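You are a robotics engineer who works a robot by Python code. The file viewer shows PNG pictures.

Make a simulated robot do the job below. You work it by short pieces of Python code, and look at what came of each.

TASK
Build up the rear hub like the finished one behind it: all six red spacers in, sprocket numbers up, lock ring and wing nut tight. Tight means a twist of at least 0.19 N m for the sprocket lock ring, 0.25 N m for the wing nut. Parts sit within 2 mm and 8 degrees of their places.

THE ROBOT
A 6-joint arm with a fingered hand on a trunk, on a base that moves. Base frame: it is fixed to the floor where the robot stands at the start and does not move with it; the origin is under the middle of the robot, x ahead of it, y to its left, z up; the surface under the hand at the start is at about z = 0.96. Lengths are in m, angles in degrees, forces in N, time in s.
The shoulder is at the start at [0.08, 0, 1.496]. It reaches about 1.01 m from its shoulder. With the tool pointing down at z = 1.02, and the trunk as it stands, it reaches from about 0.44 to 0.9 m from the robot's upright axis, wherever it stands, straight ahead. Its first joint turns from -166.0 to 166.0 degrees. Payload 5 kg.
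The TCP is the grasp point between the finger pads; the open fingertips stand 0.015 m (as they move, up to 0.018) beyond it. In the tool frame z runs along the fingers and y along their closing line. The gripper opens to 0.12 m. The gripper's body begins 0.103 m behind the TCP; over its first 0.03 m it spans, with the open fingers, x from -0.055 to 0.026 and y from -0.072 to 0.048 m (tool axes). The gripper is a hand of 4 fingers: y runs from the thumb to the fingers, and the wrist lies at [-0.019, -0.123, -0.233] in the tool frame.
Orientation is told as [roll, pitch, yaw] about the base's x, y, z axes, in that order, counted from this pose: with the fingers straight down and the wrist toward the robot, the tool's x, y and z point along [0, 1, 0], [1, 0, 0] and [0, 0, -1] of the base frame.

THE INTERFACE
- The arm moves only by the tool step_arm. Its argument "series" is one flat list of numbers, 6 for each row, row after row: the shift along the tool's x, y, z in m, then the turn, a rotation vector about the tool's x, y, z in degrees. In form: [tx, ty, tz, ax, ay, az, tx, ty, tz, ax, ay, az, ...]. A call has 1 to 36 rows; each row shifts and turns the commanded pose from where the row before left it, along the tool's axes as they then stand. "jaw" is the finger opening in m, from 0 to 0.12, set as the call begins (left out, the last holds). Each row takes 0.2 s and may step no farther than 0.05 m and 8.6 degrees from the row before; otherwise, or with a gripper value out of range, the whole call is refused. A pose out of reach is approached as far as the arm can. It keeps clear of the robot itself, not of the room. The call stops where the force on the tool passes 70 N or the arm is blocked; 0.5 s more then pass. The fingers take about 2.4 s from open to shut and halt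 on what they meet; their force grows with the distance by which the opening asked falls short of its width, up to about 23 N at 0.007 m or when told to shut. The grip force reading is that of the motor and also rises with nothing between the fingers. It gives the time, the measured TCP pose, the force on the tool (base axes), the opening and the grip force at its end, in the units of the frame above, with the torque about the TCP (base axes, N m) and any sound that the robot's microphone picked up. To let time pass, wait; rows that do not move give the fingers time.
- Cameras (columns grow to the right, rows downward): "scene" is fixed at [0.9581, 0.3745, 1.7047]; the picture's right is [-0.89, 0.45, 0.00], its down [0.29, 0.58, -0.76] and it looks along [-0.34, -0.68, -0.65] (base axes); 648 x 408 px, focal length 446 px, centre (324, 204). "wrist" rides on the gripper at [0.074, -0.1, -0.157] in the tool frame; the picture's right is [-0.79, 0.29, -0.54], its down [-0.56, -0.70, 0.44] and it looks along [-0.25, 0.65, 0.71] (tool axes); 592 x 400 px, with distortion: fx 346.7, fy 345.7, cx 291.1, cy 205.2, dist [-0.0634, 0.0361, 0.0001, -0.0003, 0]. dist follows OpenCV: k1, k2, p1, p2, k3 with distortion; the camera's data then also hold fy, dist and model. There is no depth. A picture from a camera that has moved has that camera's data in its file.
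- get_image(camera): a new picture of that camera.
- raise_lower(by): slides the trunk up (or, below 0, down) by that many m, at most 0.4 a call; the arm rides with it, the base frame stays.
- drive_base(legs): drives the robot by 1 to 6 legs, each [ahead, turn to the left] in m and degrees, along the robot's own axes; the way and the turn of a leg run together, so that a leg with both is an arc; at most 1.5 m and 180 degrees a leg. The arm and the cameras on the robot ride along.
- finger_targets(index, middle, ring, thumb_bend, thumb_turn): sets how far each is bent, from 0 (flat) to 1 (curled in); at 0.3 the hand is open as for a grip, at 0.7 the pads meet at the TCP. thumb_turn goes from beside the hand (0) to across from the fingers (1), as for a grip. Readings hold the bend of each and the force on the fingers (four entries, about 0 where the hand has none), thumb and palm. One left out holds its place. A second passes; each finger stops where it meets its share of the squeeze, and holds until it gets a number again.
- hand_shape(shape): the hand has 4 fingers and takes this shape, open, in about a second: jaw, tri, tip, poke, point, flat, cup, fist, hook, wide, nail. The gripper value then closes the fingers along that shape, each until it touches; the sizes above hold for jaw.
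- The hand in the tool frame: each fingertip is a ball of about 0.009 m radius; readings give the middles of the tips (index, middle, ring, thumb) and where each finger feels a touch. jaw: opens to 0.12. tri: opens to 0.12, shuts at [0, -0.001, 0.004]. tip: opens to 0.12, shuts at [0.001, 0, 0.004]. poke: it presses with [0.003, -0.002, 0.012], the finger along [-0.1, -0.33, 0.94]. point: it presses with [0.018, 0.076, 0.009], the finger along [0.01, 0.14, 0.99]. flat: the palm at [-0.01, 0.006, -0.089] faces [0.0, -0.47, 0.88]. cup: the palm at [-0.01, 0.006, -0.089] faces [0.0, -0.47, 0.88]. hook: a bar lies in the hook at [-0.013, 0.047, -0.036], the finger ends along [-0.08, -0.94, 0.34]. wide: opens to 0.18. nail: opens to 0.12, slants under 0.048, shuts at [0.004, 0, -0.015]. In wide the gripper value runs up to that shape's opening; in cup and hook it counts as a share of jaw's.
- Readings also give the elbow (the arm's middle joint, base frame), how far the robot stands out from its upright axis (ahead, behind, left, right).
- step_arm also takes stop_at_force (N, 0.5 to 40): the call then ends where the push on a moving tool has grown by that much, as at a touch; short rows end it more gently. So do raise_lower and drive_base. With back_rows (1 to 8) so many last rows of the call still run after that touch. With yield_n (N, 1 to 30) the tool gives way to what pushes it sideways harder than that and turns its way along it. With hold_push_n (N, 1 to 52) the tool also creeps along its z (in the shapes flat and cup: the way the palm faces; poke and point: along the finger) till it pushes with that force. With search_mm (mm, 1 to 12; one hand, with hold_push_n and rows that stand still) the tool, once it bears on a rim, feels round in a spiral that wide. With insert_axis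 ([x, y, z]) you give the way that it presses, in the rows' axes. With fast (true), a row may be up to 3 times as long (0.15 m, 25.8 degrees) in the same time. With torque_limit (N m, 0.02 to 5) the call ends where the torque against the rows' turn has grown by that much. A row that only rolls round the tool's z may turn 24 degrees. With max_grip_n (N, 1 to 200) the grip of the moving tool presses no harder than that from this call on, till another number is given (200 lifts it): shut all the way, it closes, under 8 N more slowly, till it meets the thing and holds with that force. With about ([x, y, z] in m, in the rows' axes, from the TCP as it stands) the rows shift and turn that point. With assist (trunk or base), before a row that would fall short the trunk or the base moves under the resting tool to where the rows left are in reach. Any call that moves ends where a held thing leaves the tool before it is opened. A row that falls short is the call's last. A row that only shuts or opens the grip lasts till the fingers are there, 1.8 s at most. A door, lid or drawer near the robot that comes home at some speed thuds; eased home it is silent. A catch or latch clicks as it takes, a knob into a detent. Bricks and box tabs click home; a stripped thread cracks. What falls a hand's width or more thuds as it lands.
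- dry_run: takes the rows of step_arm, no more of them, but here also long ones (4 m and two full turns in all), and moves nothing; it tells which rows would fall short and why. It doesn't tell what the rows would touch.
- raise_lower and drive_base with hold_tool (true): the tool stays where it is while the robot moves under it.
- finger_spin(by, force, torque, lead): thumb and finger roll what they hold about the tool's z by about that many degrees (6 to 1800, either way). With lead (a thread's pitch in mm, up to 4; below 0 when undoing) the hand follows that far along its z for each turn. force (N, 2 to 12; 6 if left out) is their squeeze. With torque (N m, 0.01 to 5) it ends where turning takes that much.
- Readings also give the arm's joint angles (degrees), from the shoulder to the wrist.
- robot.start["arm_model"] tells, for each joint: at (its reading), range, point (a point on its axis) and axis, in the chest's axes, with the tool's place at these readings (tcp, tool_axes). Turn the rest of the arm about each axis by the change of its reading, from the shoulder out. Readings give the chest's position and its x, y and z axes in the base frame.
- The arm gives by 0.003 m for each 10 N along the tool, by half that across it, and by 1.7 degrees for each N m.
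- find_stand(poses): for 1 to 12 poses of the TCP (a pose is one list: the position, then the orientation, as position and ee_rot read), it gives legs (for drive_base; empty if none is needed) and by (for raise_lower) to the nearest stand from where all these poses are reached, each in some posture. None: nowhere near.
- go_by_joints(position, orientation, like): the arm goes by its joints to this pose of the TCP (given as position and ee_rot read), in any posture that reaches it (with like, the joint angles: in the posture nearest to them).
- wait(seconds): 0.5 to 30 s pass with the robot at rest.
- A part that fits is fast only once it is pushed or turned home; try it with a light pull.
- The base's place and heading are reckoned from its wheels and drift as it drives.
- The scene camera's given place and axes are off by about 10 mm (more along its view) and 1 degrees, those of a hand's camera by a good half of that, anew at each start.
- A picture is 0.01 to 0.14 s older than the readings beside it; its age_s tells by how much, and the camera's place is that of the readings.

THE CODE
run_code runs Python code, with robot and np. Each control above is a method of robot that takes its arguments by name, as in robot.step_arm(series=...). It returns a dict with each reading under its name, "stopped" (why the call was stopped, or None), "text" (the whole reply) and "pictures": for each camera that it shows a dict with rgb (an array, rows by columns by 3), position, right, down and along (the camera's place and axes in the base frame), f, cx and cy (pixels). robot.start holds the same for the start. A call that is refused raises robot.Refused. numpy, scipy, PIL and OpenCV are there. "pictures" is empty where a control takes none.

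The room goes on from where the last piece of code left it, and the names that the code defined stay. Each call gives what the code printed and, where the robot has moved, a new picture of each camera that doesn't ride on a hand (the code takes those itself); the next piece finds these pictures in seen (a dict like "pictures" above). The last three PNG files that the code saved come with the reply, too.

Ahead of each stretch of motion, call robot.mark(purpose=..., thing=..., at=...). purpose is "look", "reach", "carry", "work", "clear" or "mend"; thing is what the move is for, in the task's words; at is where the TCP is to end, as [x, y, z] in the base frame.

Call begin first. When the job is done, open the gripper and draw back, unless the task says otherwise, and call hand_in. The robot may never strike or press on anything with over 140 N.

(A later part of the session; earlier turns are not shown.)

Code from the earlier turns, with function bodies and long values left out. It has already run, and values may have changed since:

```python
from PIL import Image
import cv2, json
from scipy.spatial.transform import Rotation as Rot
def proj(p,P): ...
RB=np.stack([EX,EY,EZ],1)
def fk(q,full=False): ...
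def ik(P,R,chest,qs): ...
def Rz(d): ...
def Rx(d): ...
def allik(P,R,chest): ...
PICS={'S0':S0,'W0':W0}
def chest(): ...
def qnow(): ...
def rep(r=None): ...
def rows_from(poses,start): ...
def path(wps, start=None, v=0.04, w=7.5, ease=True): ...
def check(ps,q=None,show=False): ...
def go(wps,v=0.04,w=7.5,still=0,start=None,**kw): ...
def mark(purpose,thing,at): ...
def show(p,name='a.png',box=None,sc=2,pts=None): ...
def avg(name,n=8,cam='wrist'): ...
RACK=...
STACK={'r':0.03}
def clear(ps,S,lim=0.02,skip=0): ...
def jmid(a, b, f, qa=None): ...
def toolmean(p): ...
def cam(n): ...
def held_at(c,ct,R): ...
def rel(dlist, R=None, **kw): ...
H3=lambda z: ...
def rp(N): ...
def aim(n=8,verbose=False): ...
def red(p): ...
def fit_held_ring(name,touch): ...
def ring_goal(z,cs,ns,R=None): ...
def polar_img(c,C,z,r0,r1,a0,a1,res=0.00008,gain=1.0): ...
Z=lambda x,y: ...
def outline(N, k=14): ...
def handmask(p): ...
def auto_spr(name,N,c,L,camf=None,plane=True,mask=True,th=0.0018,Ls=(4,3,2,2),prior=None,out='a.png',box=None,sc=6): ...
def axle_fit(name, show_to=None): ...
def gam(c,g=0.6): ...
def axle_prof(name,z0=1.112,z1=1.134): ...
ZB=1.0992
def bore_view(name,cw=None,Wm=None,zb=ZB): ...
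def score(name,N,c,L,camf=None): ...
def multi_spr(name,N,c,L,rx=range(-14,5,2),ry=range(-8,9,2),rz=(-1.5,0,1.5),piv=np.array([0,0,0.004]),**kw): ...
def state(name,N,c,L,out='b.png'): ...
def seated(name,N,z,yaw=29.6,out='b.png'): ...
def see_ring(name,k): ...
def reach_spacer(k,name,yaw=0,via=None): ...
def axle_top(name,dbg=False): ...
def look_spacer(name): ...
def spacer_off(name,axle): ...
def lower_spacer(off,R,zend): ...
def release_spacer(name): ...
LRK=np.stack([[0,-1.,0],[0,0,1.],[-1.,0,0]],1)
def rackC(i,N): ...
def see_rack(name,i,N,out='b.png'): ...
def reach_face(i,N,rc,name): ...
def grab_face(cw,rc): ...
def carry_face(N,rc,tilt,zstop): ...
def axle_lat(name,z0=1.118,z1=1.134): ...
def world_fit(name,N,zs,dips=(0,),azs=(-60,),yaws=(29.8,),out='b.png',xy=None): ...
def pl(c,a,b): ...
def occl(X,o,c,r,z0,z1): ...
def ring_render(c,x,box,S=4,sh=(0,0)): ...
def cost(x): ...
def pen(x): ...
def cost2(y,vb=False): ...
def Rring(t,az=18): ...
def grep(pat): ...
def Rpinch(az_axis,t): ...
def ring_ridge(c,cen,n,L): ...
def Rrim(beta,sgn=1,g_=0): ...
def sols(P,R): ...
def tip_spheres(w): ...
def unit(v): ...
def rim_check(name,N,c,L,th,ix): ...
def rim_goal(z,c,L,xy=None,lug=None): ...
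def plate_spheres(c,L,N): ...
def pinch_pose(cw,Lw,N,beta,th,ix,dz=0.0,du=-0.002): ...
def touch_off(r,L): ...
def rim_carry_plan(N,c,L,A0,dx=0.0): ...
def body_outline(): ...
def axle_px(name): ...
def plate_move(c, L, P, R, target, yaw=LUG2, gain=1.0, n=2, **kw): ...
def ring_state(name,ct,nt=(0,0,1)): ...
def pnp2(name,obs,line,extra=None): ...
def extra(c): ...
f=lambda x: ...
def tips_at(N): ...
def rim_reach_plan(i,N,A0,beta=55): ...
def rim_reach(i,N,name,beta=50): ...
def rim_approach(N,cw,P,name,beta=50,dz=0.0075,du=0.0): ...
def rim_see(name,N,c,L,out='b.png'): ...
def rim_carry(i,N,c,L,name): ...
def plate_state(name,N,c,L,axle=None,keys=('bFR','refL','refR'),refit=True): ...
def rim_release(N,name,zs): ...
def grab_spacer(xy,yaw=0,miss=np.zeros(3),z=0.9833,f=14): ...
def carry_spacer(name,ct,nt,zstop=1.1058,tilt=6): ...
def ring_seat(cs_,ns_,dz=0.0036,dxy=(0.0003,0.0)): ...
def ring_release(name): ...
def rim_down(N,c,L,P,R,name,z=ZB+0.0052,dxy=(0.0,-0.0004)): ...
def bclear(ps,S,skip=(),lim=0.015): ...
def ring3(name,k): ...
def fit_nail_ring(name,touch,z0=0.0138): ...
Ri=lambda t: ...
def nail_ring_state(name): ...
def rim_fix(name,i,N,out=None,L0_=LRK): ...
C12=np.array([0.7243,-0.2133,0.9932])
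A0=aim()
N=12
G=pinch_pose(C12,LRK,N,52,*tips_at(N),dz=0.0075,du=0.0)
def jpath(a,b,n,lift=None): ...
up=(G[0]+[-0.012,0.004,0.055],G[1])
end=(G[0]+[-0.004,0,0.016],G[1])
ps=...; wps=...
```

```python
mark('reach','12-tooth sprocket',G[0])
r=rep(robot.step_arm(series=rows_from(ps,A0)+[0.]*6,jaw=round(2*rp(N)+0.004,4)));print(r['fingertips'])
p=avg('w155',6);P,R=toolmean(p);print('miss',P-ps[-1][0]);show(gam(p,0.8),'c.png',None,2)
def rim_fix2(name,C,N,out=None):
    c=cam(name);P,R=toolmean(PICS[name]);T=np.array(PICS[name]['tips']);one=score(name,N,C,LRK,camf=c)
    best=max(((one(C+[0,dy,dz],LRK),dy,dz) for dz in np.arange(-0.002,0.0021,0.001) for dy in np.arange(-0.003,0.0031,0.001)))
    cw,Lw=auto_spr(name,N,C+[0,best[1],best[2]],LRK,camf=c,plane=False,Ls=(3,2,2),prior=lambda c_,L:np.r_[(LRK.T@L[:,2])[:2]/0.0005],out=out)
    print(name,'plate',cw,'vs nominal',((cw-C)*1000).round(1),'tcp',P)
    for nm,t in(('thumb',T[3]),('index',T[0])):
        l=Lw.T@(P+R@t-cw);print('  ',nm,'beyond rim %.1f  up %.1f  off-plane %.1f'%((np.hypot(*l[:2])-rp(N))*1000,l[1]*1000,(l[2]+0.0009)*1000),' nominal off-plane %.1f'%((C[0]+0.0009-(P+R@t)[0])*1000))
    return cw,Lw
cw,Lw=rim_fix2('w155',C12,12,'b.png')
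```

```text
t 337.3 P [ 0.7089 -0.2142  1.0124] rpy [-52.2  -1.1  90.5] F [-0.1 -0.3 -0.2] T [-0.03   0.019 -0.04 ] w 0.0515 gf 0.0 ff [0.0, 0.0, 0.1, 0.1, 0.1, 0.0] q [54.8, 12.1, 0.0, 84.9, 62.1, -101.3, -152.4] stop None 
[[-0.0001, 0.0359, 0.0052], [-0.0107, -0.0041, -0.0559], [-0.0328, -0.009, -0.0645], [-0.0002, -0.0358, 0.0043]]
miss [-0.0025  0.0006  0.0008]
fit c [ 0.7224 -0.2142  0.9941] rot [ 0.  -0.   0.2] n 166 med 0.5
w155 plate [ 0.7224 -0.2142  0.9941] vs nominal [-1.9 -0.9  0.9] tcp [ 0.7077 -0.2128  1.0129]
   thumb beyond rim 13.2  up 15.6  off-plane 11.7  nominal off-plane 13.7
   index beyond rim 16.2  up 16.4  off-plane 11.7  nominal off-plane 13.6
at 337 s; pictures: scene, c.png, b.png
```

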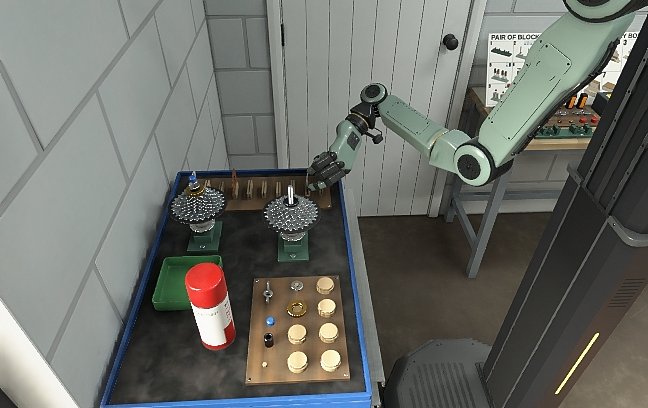

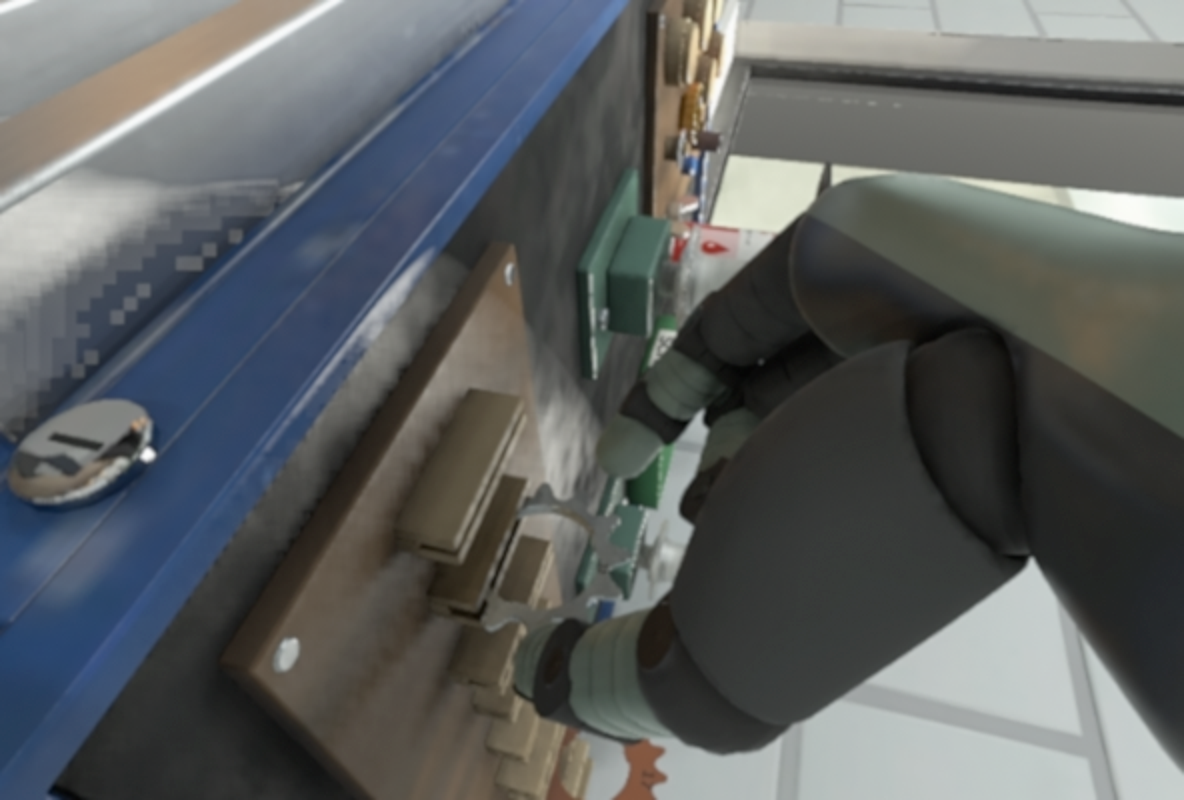

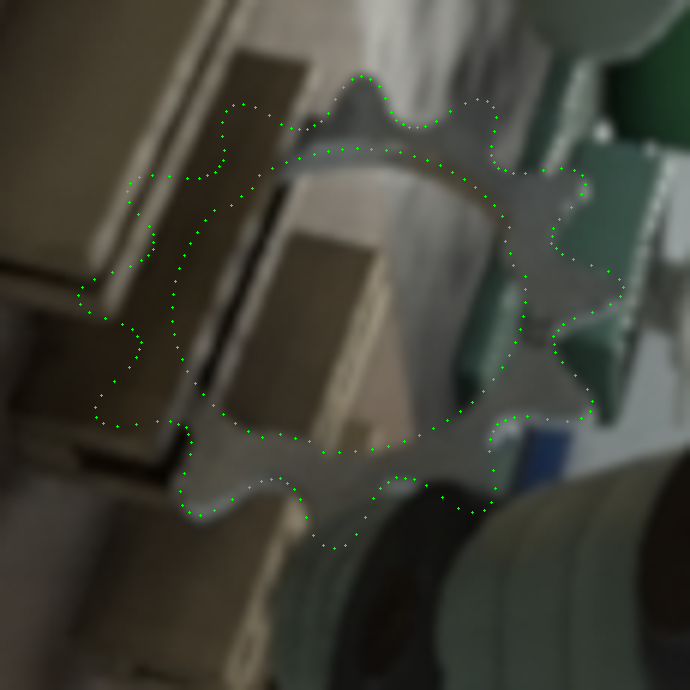

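```python
C12=np.array([0.7232,-0.2137,0.9937]);A0=aim();miss=P-A0[0];th,ix=tips_at(12);G=pinch_pose(C12,LRK,12,52,th,ix,dz=0.008,du=0.0005)
r=go([(G[0]-0.3*miss,G[1])],v=0.008,start=A0,still=1)
p=avg('w156',6);cw,Lw=rim_fix2('w156',C12,12,'b.png')
```

```text
rows 2 margin [110.  78.  64. 102.  14.  17.] err 0.0 maxstep [0. 0. 2. 0. 1. 1.] end [  54.   13.   82.   61. -100. -155.]
t 338.3 P [ 0.7139 -0.2151  0.9973] rpy [-52.2  -1.   90.4] F [ 0.6 -0.4  0.1] T [-0.036  0.006  0.01 ] w 0.0515 gf 0.1 ff [0.0, 0.0, 0.0, 0.0, 0.0, 0.0] q [54.4, 12.7, 0.0, 81.4, 61.6, -99.7, -154.8] stop None 
fit c [ 0.7234 -0.2141  0.9929] rot [-0.  -0.  -0.8] n 118 med 0.69
w156 plate [ 0.7234 -0.2141  0.9929] vs nominal [ 0.2 -0.4 -0.8] tcp [ 0.7131 -0.2142  0.9966]
   thumb beyond rim 11.2  up 1.1  off-plane 7.5  nominal off-plane 7.2
   index beyond rim 11.4  up 0.7  off-plane 7.3  nominal off-plane 7.1
at 338 s; pictures: scene, b.png
```

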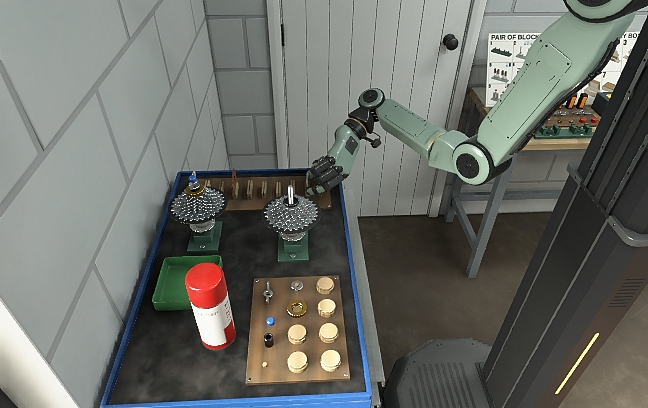

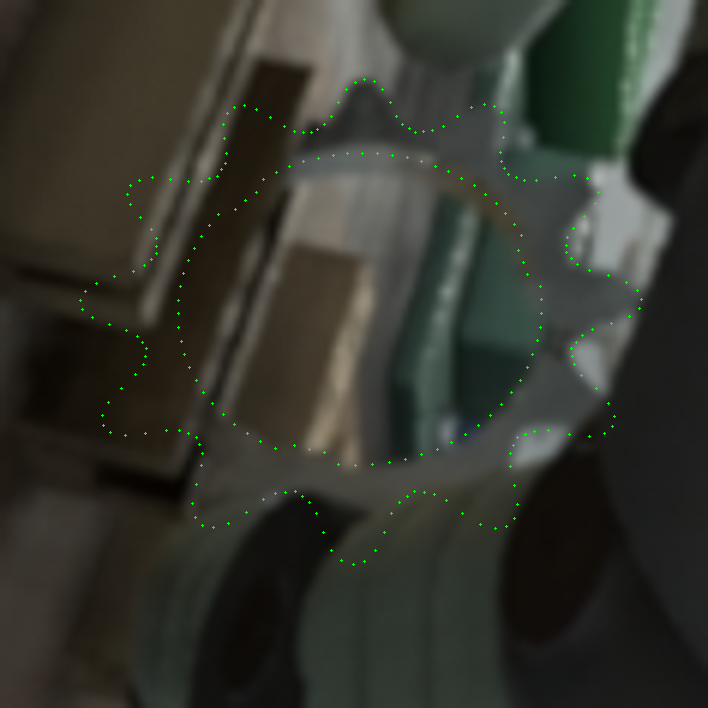

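```python
r=rep(robot.step_arm(series=[0.]*30,jaw=0.0,max_grip_n=10));print(r['fingertips'],r.get('touch'),RB.T@r.get('mean force',r['ft_force']))
p=avg('w157',6);show(gam(cam('w157'),0.7),'a.png',(200,190,380,370),5)
```

```text
t 340.2 P [ 0.7131 -0.2143  0.9976] rpy [-52.1  -0.9  90.5] F [-5.2  1.7 -0.4] T [0.03  0.057 0.01 ] w 0.0347 gf 10.2 ff [10.1, 0.0, 0.1, 0.0, 8.6, 0.0] q [54.6, 12.6, 0.0, 81.7, 61.5, -99.9, -154.7] stop None 
[[0.001, 0.0236, 0.0041], [-0.0111, -0.003, -0.067], [-0.0326, -0.0059, -0.0744], [0.0015, -0.0237, 0.0031]] [[-0.0037, 0.0255, 0.0128], None, None, [-0.0027, -0.0251, 0.0119]] [-3.0006  0.1681  0.15  ]
at 340 s; pictures: scene, a.png
```

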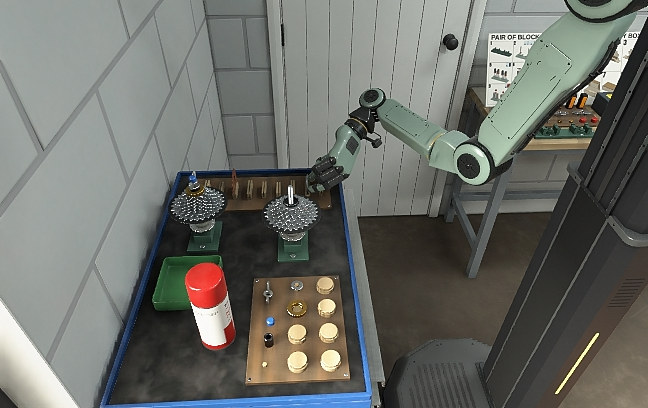

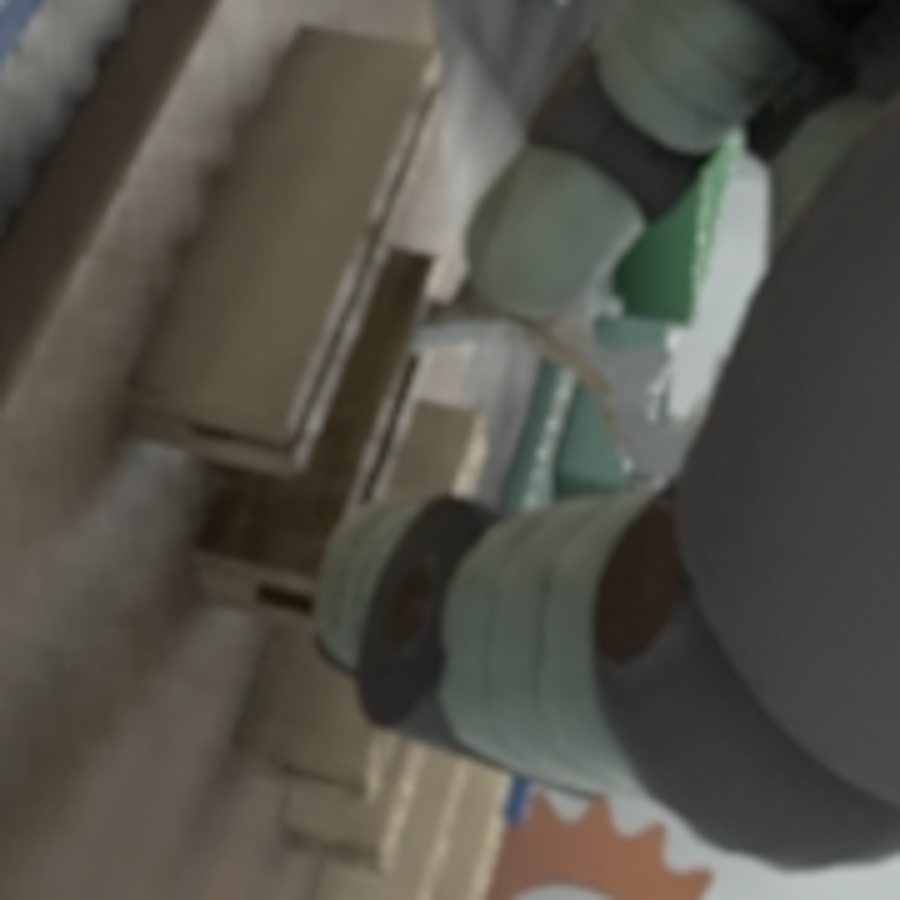

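```python
mark('carry','12-tooth sprocket',H3(1.114))
r=rel([[-0.0016,0.0003,0],[-0.0012,0,0.001],[0,0,0.003],[0,0,0.003],[0,0,0]],aim()[1]);print(r['fingertips'],r.get('touch'))
p=avg('w158',6);P,R=toolmean(p)
c_,L_=auto_spr('w158',12,np.array([-0.0065,-0.0005,0.012]),R.T@LRK@Rx(-3),plane=False,Ls=(4,3,2,2),prior=lambda c_,L:np.r_[(c_-[-0.0065,-0.0005,0.012])/0.001],out='a.png')
print(np.degrees(Rot.from_matrix(LRK.T@R@L_).as_rotvec()))
```

```text
t 341.7 P [ 0.7112 -0.2148  1.0039] rpy [-52.1  -0.9  90.8] F [-0.3 -0.   0.1] T [-0.004  0.009  0.   ] w 0.033 gf 4.6 ff [1.2, 0.1, 0.0, 0.0, 1.5, 0.0] q [54.7, 12.5, 0.0, 82.9, 61.7, -100.8, -154.0] stop None 
[[0.001, 0.0236, 0.0041], [-0.0111, -0.003, -0.067], [-0.0327, -0.0059, -0.0754], [0.0015, -0.0237, 0.0031]] [[-0.0027, 0.0251, 0.0133], None, None, [-0.0046, -0.0249, 0.0126]]
fit c [-0.0053 -0.0004  0.012 ] rot [1.4 0.2 0.1] n 102 med 0.56
[-1.6219  0.1653  0.0607]
at 342 s; pictures: scene, a.png
```

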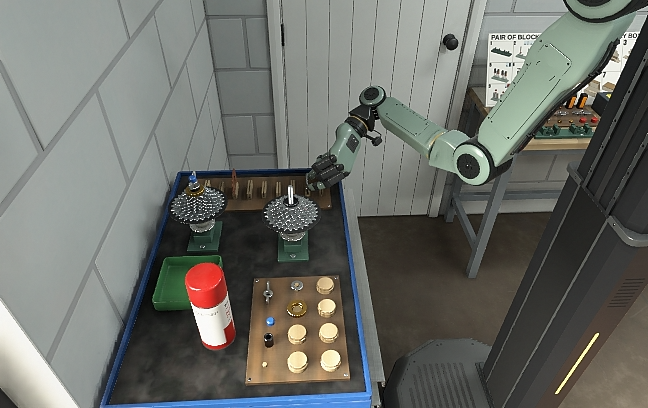

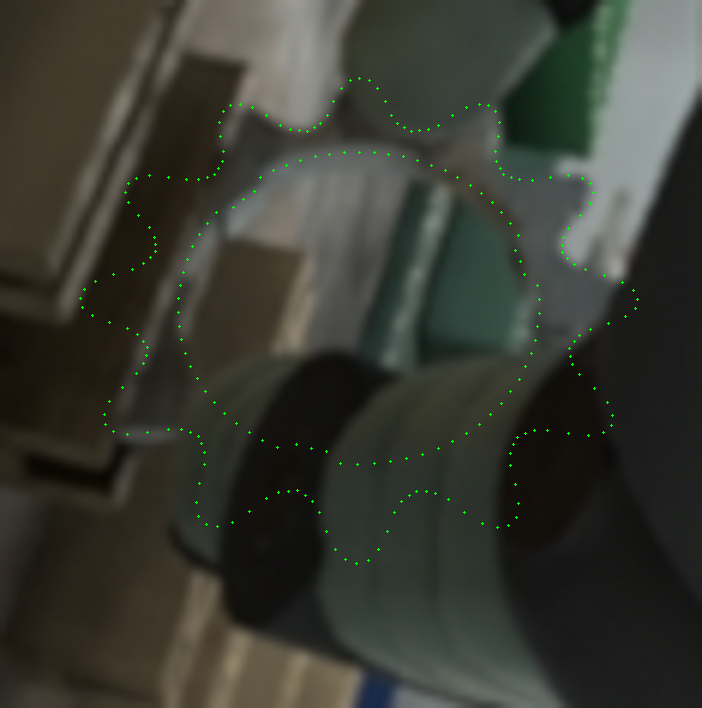

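```python
r=rep(robot.step_arm(series=[0.]*18,jaw=0.0,max_grip_n=20));print(r['fingertips'],r.get('touch'),RB.T@r.get('mean force',r['ft_force']))
p=avg('w159',6);P,R=toolmean(p)
c_,L_=auto_spr('w159',12,c_,L_,plane=False,Ls=(3,2,2),prior=lambda c_,L:np.r_[(c_-[-0.0055,-0.0005,0.012])/0.001],out='a.png')
print(np.degrees(Rot.from_matrix(LRK.T@R@L_).as_rotvec()))
```

```text
t 342.5 P [ 0.7114 -0.2149  1.0037] rpy [-52.1  -0.9  90.8] F [ 0.7  0.4 -1.2] T [ 0.    0.   -0.01] w 0.0347 gf 9.1 ff [6.6, 0.0, 0.0, 0.0, 5.3, 0.0] q [54.7, 12.5, 0.0, 82.9, 61.7, -100.8, -154.0] stop None 
[[0.001, 0.0236, 0.0041], [-0.0111, -0.0042, -0.0696], [-0.0334, -0.0053, -0.0773], [0.0015, -0.0237, 0.0031]] [[-0.0022, 0.024, 0.0132], None, None, [-0.0046, -0.0254, 0.0126]] [ 0.4096  0.3109 -0.37  ]
fit c [-0.0054 -0.0002  0.0113] rot [ 0.1 -1.3  0.3] n 102 med 0.53
[-1.5062 -1.1858  0.3354]
at 343 s; pictures: scene, a.png
```

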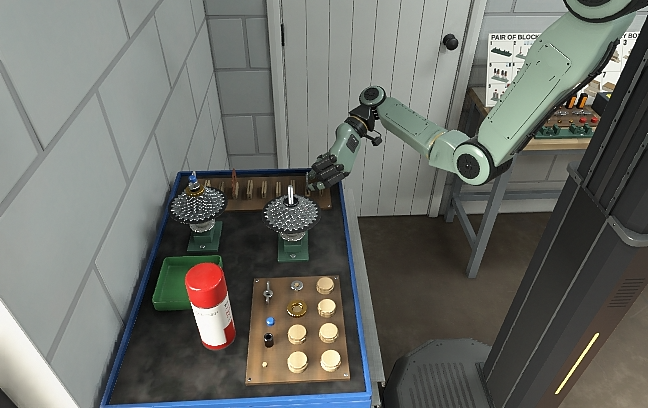

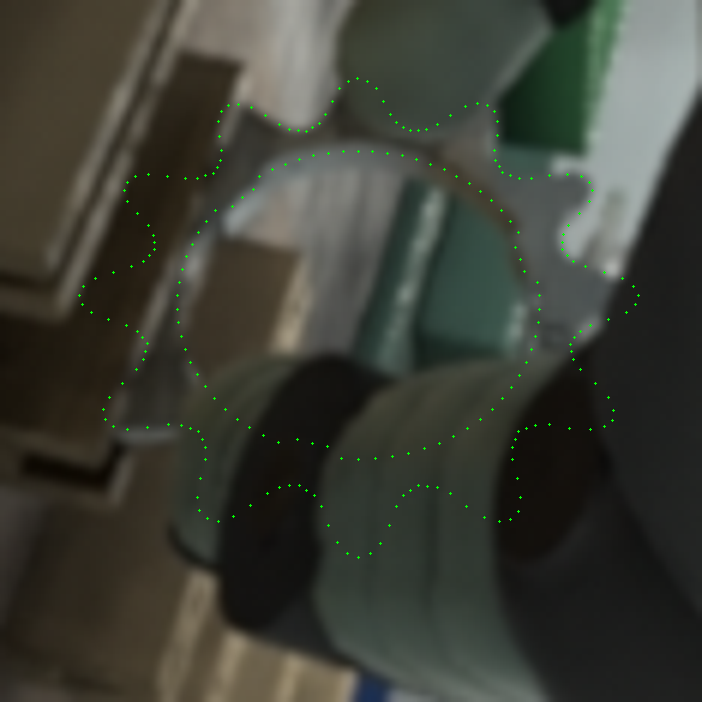

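```python
c2,L2,P,R=rim_carry2(1,12,np.array([-0.0058,-0.0004,0.0118]),R.T@LRK@Rx(-6),'w160')
```

```text
rows 22 margin [109.  68.  17. 102.   9.  19.] err 0.0 maxstep [ 3.  3.  6.  3.  4. 13.] end [ 20.   2. 130.  17. -87.  28.]
clear {'hub': (0.0186, 21)}
clear {'hub': (0.014, 20)}
t 347.4 P [ 0.7628 -0.0145  1.1649] rpy [ 32.   -1.  -30.9] F [ 0.  -0.8  0.5] T [ 0.038  0.038 -0.01 ] w 0.031 gf 8.6 ff [17.1, 0.0, 0.0, 0.0, 11.5, 0.1] q [19.4, 2.0, 0.0, 130.2, 17.0, -86.6, 28.4] stop None 
[[0.0007, 0.0231, 0.0041], [-0.011, -0.002, -0.07], [-0.0331, -0.0048, -0.078], [0.0, -0.0227, 0.0027]] [[-0.0014, 0.0242, 0.0131], None, None, [-0.0052, -0.0253, 0.0115]]
fit c [-0.0063 -0.0003  0.011 ] rot [-1.3  0.9  0. ] n 129 med 0.31
pnp ['bFR', 'axle'] [-1.  -1.3  0.6  2.3  1.   1.6] [-6.7  1.2  4.1 -0.5]
[ 0.4862 -1.7643 53.8384] 152.93439200863187 [-0.0961 -0.136   0.986 ]
at 347 s; pictures: scene, b.png
```

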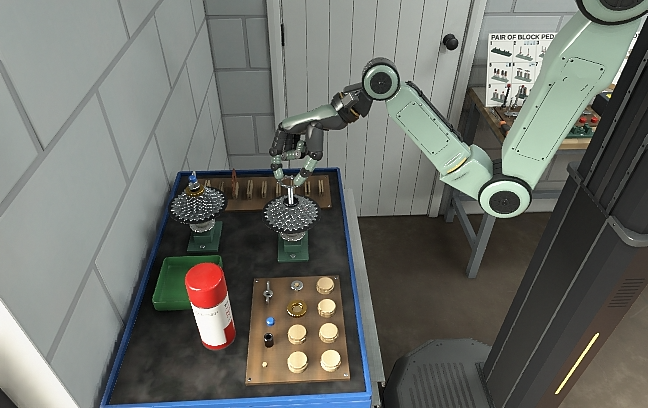

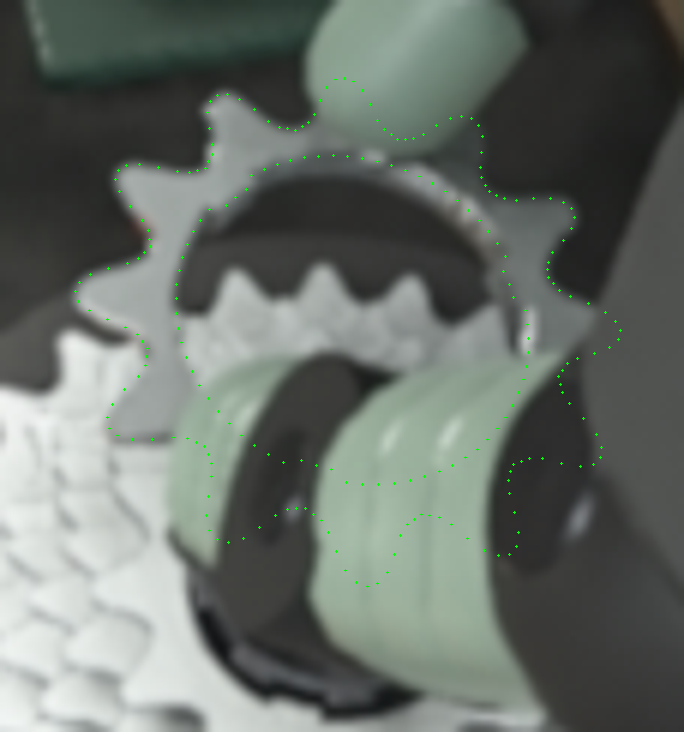

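```python
c2,L2,P,R,o,yaw=rim_down(12,c2,L2,P,R,'w161',z=ZB+0.008,dxy=(0.0,-0.0005))
```

```text
rows 9 margin [146.  67.  16. 150.  25. 142.] err 0.0 maxstep [3. 1. 1. 5. 3. 1.] end [ 13.   1. 127.   4. -85.  30.]
clear {'hub': (0.0084, 8)}
t 349.5 P [ 0.763  -0.0144  1.1204] rpy [ 22.3  -0.3 -33.5] F [-0.5 -0.2  0.4] T [-0.058  0.007  0.04 ] w 0.032 gf 8.7 ff [11.6, 0.0, 0.0, 0.1, 9.7, 0.0] q [12.8, 1.2, 0.0, 126.6, 3.9, -85.3, 29.5] stop None 
[[-0.0021, 0.0241, 0.0126], None, None, [-0.0053, -0.0256, 0.0122]]
fit c [-0.0068 -0.0006  0.011 ] rot [-0.  -0.  -0.2] n 123 med 0.52
pnp ['bFR', 'refL', 'refR', 'axle'] [ 0.   0.9 -0.5  0.2  0.9 -0.1] [-0.5  0.   2.1  0.8 -1.4 -0.  -0.4 -0.1]
offset [ 0.4 -1.1  8.1] yaw 150.1 normal [0.001 0.004 1.   ] F [-0.5 -0.2  0.4]
at 350 s; pictures: scene, a.png
```

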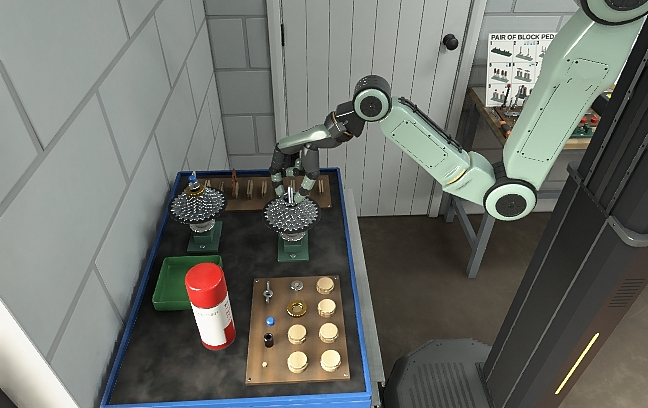

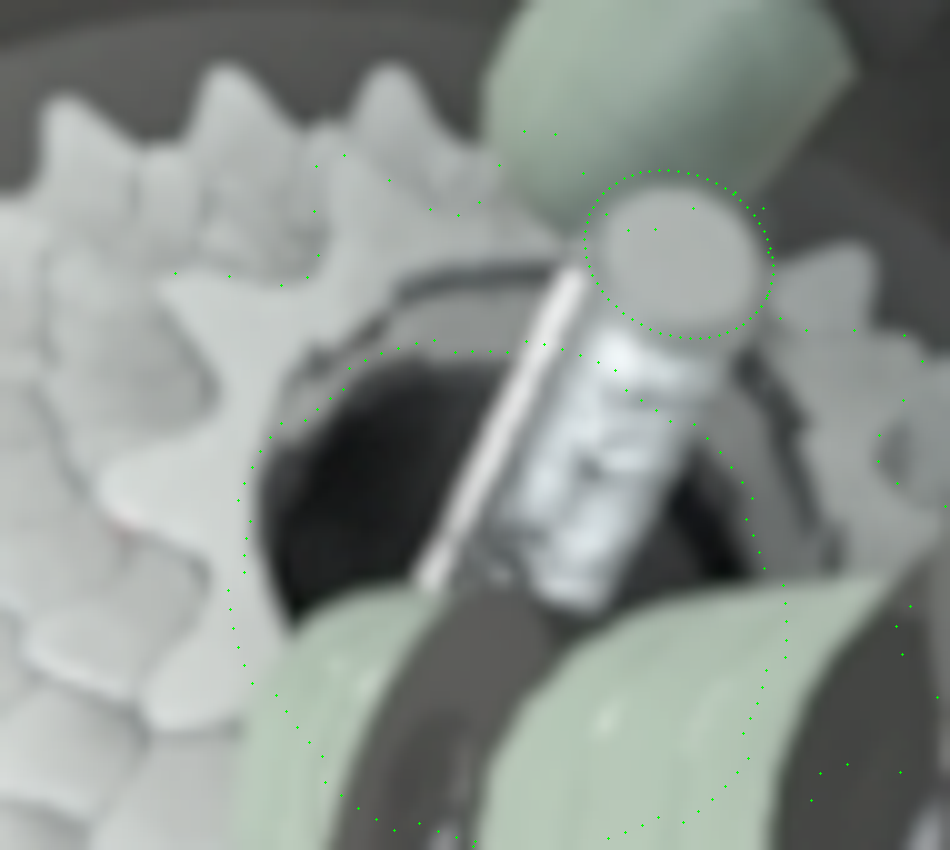

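```python
A0=aim();print('aim-now',(A0[0]-P)*1000)
cw_=A0[0]+A0[1]@c2;R1=Rz(-0.3)@A0[1];ps=[held_at(cw_+d,c2,R1) for d in ([-0.0001,0.0003,-0.002],[-0.0002,0.0005,-0.0037],[-0.0002,0.0005,-0.005],[-0.0002,0.0005,-0.006],[-0.0002,0.0005,-0.007])]
r=rep(robot.step_arm(series=rows_from(ps,A0)+[0.]*6,stop_at_force=2.5));print(r.get('touch'))
c2,L2,P,R,o,yaw=plate_state('w162',12,c2,L2)
```

```text
aim-now [-1.1671  0.0604  0.1432]
t 351.4 P [ 0.7629 -0.0132  1.1146] rpy [ 22.2  -0.3 -33.9] F [0.2 0.3 1.2] T [-0.054 -0.002  0.   ] w 0.0306 gf 11.7 ff [15.9, 0.1, 0.0, 0.1, 12.2, 0.1] q [12.4, 0.6, 0.0, 126.2, 3.4, -84.3, 30.1] stop stopped in row 6: the force on the tool changed by as much as was asked; the commanded pose now lies on the row's line, as far along as the tool got 
[[-0.002, 0.0238, 0.0129], None, None, [-0.0034, -0.0253, 0.0127]]
fit c [-0.007  -0.0005  0.011 ] rot [ 0.  -0.   0.2] n 124 med 0.53
pnp ['bFR', 'refL', 'refR', 'axle'] [-0.   0.6  0.   1.5  2.1  1. ] [-1.1  0.4  1.5  0.8 -1.9  0.3  0.3 -0.7]
offset [-0.2 -0.8  2.3] yaw 149.8 normal [0.003 0.003 1.   ] F [0.2 0.3 1.2]
at 351 s; pictures: scene, a.png
```

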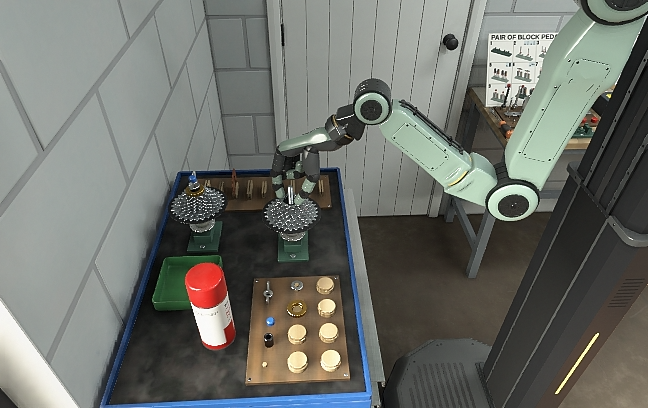

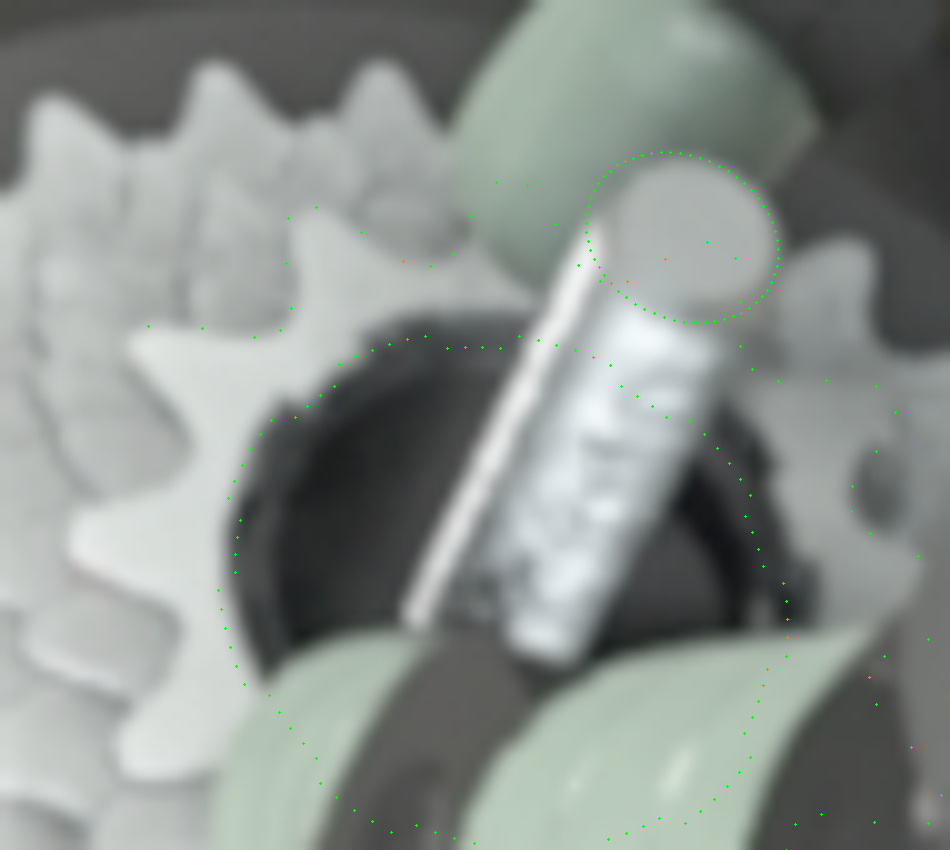

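```python
r=rel([[0.0002,0.0003,-0.0002],[0.0002,0.0003,-0.0003],[0,0,-0.0005],[0,0,-0.0005],[0,0,0]],R,stop_at_force=3)
print(r.get('touch'))
c2,L2,P,R,o,yaw=plate_state('w163',12,c2,L2)
```

```text
t 352.7 P [ 0.7637 -0.0118  1.1117] rpy [ 22.4  -0.3 -34.1] F [-0.1 -0.4  0.8] T [0.031 0.003 0.06 ] w 0.0341 gf 8.7 ff [12.3, 0.0, 0.0, 0.1, 9.0, 0.0] q [12.3, 0.5, 0.0, 125.9, 3.3, -84.0, 30.2] stop None 
[[-0.0019, 0.0236, 0.0123], None, None, [-0.0041, -0.0252, 0.0119]]
fit c [-0.0071 -0.0005  0.011 ] rot [ 0.   0.  -0.2] n 124 med 0.35
pnp ['bFR', 'refL', 'refR', 'axle'] [ 0.1  0.8 -0.3  0.   2.3  0.6] [-0.3  0.9  1.9  0.7 -1.5 -0.  -0.3 -0.7]
offset [ 0.4 -0.3 -0.4] yaw 149.5 normal [0.003 0.004 1.   ] F [-0.1 -0.4  0.8]
at 353 s; pictures: scene, a.png
```

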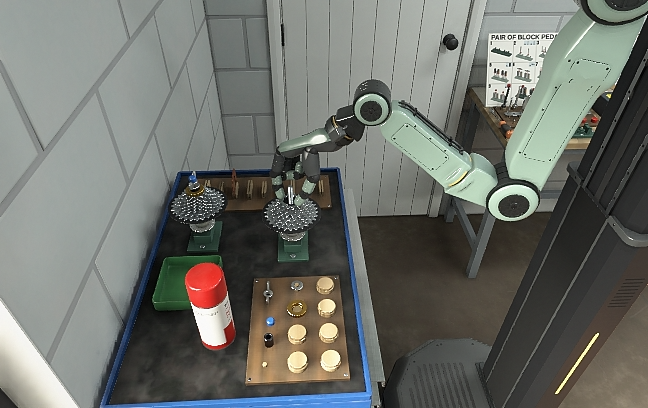

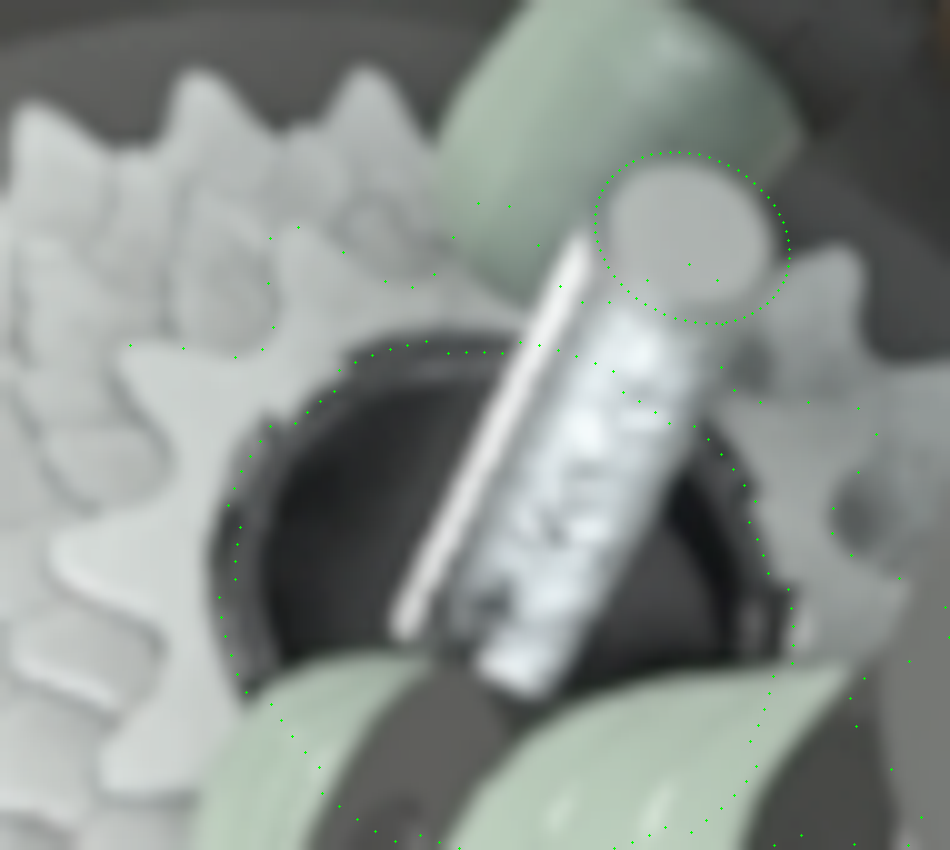

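```python
r=rel([[0,0,-0.001],[0,0,-0.001],[0,0,-0.001],[0,0,-0.001]],R,stop_at_force=3.5)
print(r.get('touch'))
c2,L2,P,R,o,yaw=plate_state('w164',12,c2,L2)
```

```text
t 354.0 P [ 0.7636 -0.0121  1.1115] rpy [ 22.4  -0.2 -33.9] F [0.6 0.9 0.5] T [0.005 0.013 0.01 ] w 0.0338 gf 12.9 ff [16.8, 0.0, 0.1, 0.1, 13.7, 0.0] q [12.4, 0.5, 0.0, 125.9, 3.4, -84.0, 30.1] stop stopped in row 4: the force on the tool changed by as much as was asked; the commanded pose now lies on the row's line, as far along as the tool got 
[[-0.0032, 0.025, 0.0122], None, None, [-0.0033, -0.0249, 0.0116]]
fit c [-0.0071 -0.0004  0.011 ] rot [-0.   0.  -0.5] n 125 med 0.48
pnp ['bFR', 'refL', 'refR', 'axle'] [-0.1  1.  -0.3  0.4  1.2  0.3] [-0.8  0.4  2.6  0.6 -1.4 -0.1 -0.2 -0.2]
offset [ 0.2 -0.4 -0.6] yaw 149.1 normal [0.002 0.003 1.   ] F [0.6 0.9 0.5]
at 354 s; pictures: scene, a.png
```

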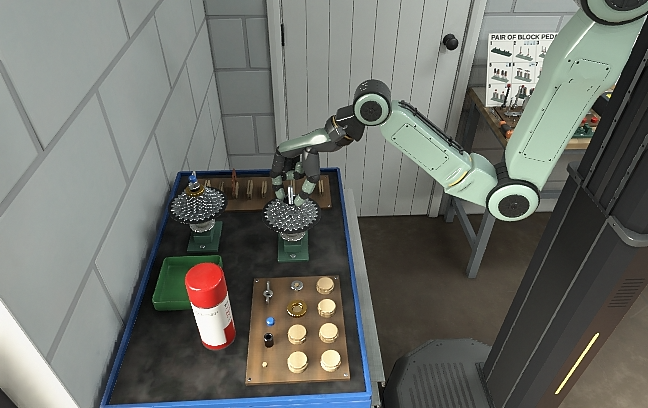

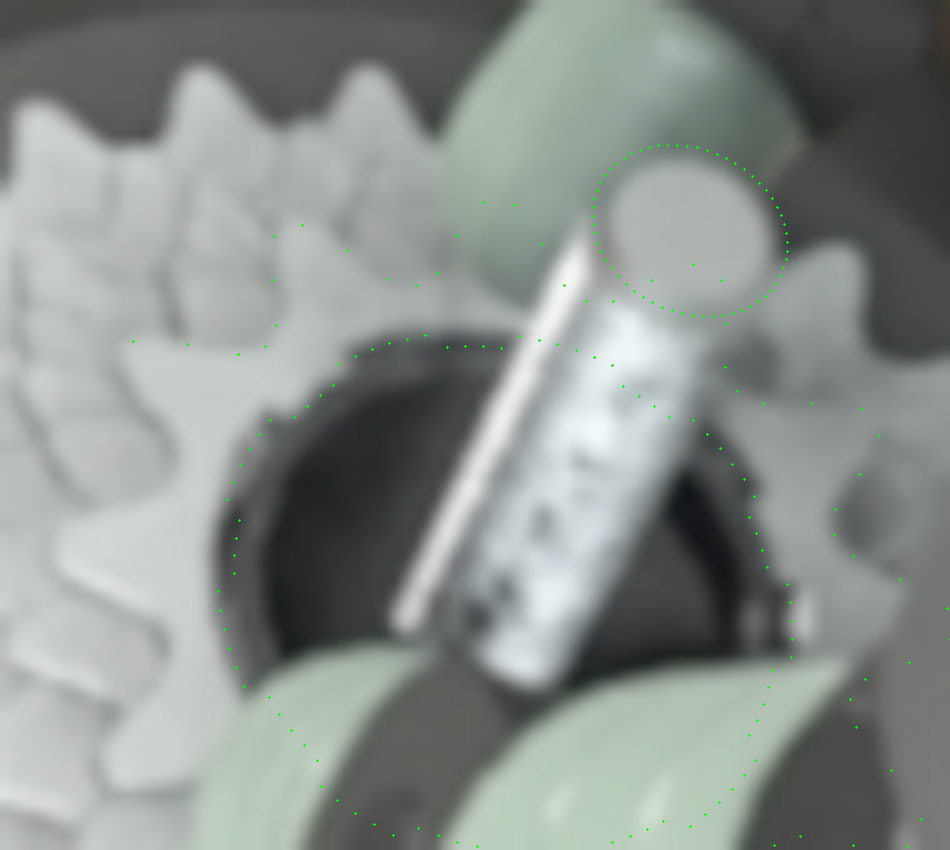

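```python
rim_release(12,'w165',1.100)
STACK['discs'].append((0.027,1.102))
show(gam(cam('w165'),0.9),'a.png',(180,200,340,360),6)
avg('Stmp',8,'scene');show(gam(cam('Stmp'),0.8),'c.png',(160,160,330,240),7)
```

```text
rows 6 margin [152.  66.  18. 152.  12. 142.] err 0.0 maxstep [4. 3. 1. 6. 6. 3.] end [   4.   10.  129.  -12. -103.   23.]
clear {'hub': (0.0126, 0)}
t 356.3 P [ 0.7603 -0.0104  1.1644] rpy [  5.6  -0.2 -30.8] F [ 0.8 -0.8  0.1] T [-0.017  0.014 -0.02 ] w 0.0413 gf 0.1 ff [0.1, 0.0, 0.0, 0.1, 0.0, 0.1] q [3.7, 10.4, 0.0, 128.8, -12.3, -103.0, 22.3] stop None 
pnp ['bFR', 'refL', 'axle'] [-0.2  0.3  0.   0.5  0.7 -1.2] [-2.2 -0.6  2.6  1.7  0.  -0.2]
fit c [ 0.7627 -0.0164  1.0959] rot [-0.1 -0.   0.1] n 174 med 0.4
off [ 0.0015 -0.0024] z 1.0959 yaw 150.2 dip 0.8 toward -104
at 356 s; pictures: scene, b.png, a.png, c.png
```

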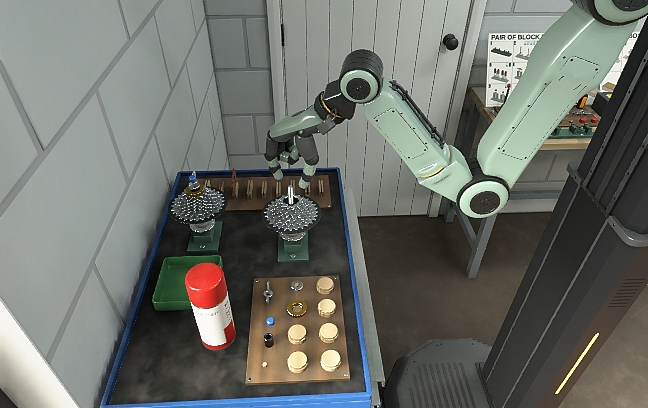

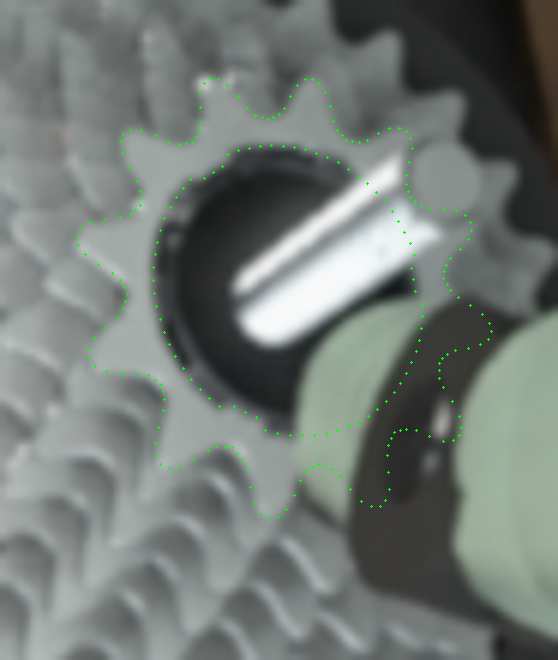

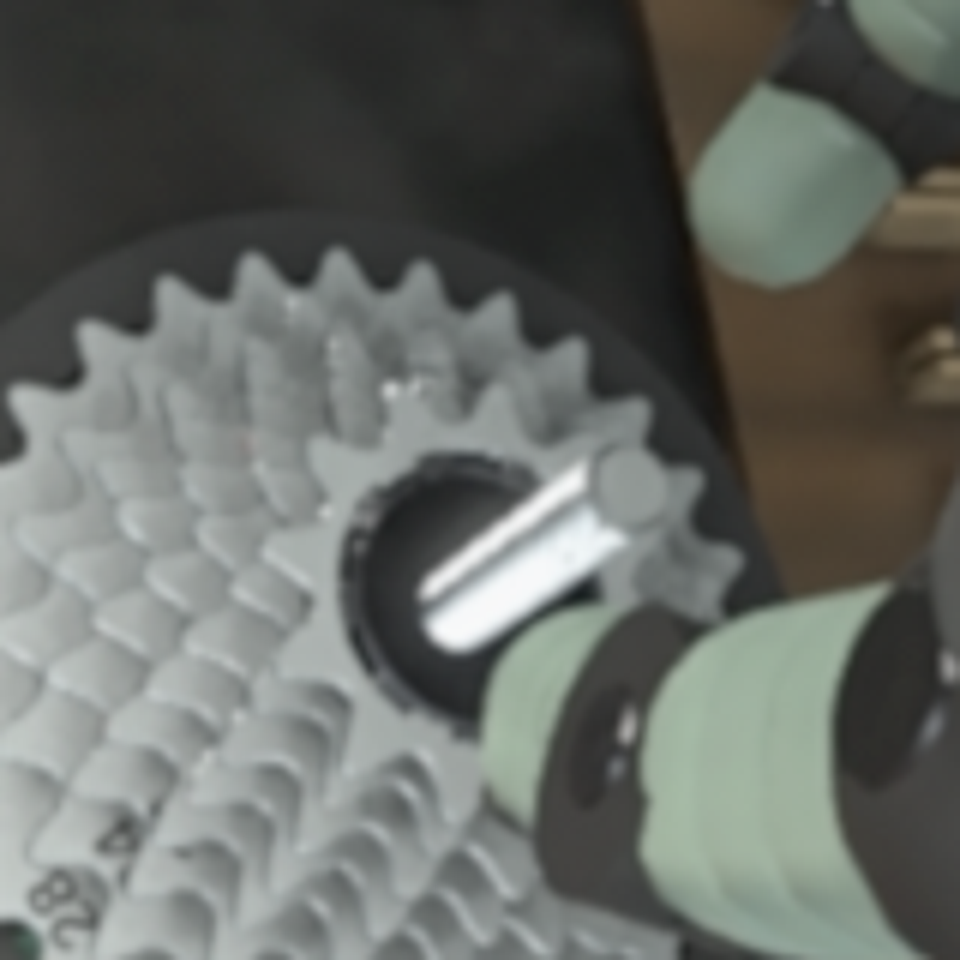

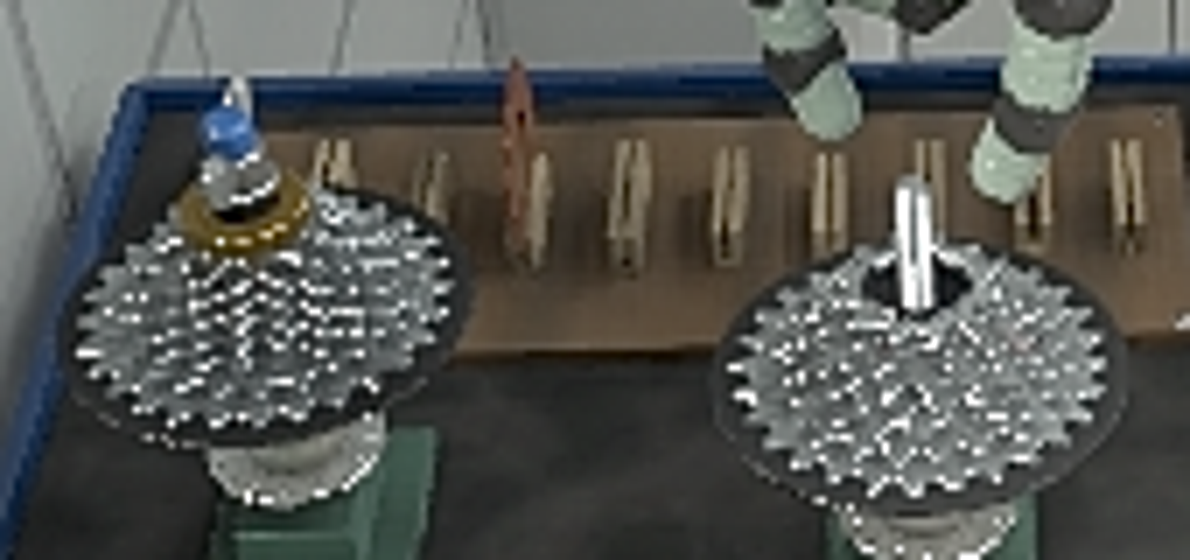

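```python
def gallery(X,half,names=None,out='a.png',n=12,sz=300,g=0.8,pts=None):
    X=np.array(X,float);L=[]
    for k in (names or PICS):
        try:
            c=cam(k)
            if c['rgb'].shape[1]!=592: continue
        except Exception: continue
        d=X-c['position'];dep=d@c['along']
        if dep<0.05: continue
        uv=proj(c,X)[0];s=half*347/dep
        if not(s<uv[0]<592-s and s<uv[1]<400-s): continue
        M=handmask(c) if False else None
        L.append((np.linalg.norm(d),k,uv,s,np.degrees(np.arcsin(-d[2]/np.linalg.norm(d)))))
    L.sort(key=lambda t:t[0]);return L
def sheet(L,out='a.png',sz=300,cols=4,g=0.8,pts=None):
    rows=(len(L)+cols-1)//cols;S=np.zeros((rows*sz,cols*sz,3),np.uint8)
    for j,(d,k,uv,s,el) in enumerate(L):
        c=gam(cam(k),g);sc=sz/(2*s);A=np.array([[sc,0,-(uv[0]-s)*sc],[0,sc,-(uv[1]-s)*sc]])
        I=cv2.warpAffine(c['rgb'],A,(sz,sz),flags=cv2.INTER_CUBIC)
        if pts is not None:
            for u,v in proj(c,np.array(pts)): cv2.circle(I,(int(A[0]@[u,v,1]),int(A[1]@[u,v,1])),1,(0,255,0),-1)
        cv2.putText(I,'%s %.2f %d'%(k,d,el),(4,16),0,0.5,(255,255,255),1);S[j//cols*sz:(j//cols+1)*sz,j%cols*sz:(j%cols+1)*sz]=I
    Image.fromarray(S).save(out)
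LK=np.array([0.7495,0.177,0.976]);L=gallery(LK,0.033)
def gold(t):
    d,k,uv,s,el=t;im=PICS[k]['rgb'][int(uv[1]-s):int(uv[1]+s),int(uv[0]-s):int(uv[0]+s)].astype(float)
    return ((im[...,2]<0.42*im[...,0])&(im[...,1]>0.55*im[...,0])&(im[...,0]>40)).mean()
L=[t for t in L if gold(t)>0.07];print([(t[1],round(t[0],2),round(gold(t),2)) for t in L])
sheet(L[:16],'a.png');sheet(L[16:32],'b.png')
```

```text
[('w23', np.float64(0.23), np.float64(0.07)), ('w128', np.float64(0.25), np.float64(0.07)), ('w61', np.float64(0.4), np.float64(0.17)), ('w63', np.float64(0.4), np.float64(0.18)), ('w62', np.float64(0.4), np.float64(0.18)), ('w57', np.float64(0.4), np.float64(0.16)), ('w64', np.float64(0.4), np.float64(0.17)), ('w59', np.float64(0.4), np.float64(0.18)), ('w58', np.float64(0.4), np.float64(0.18)), ('w60', np.float64(0.42), np.float64(0.18)), ('w11', np.float64(0.42), np.float64(0.16)), ('w12', np.float64(0.45), np.float64(0.12)), ('w82', np.float64(0.53), np.float64(0.07)), ('w159', np.float64(0.54), np.float64(0.07)), ('w158', np.float64(0.54), np.float64(0.08)), ('w155', np.float64(0.54), np.float64(0.07)), ('w118', np.float64(0.55), np.float64(0.08)), ('tmp', np.float64(0.55), np.float64(0.08)), ('w119', np.float64(0.55), np.float64(0.08)), ('w117', np.float64(0.55), np.float64(0.08))]
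at 356 s; pictures: a.png, b.png
```

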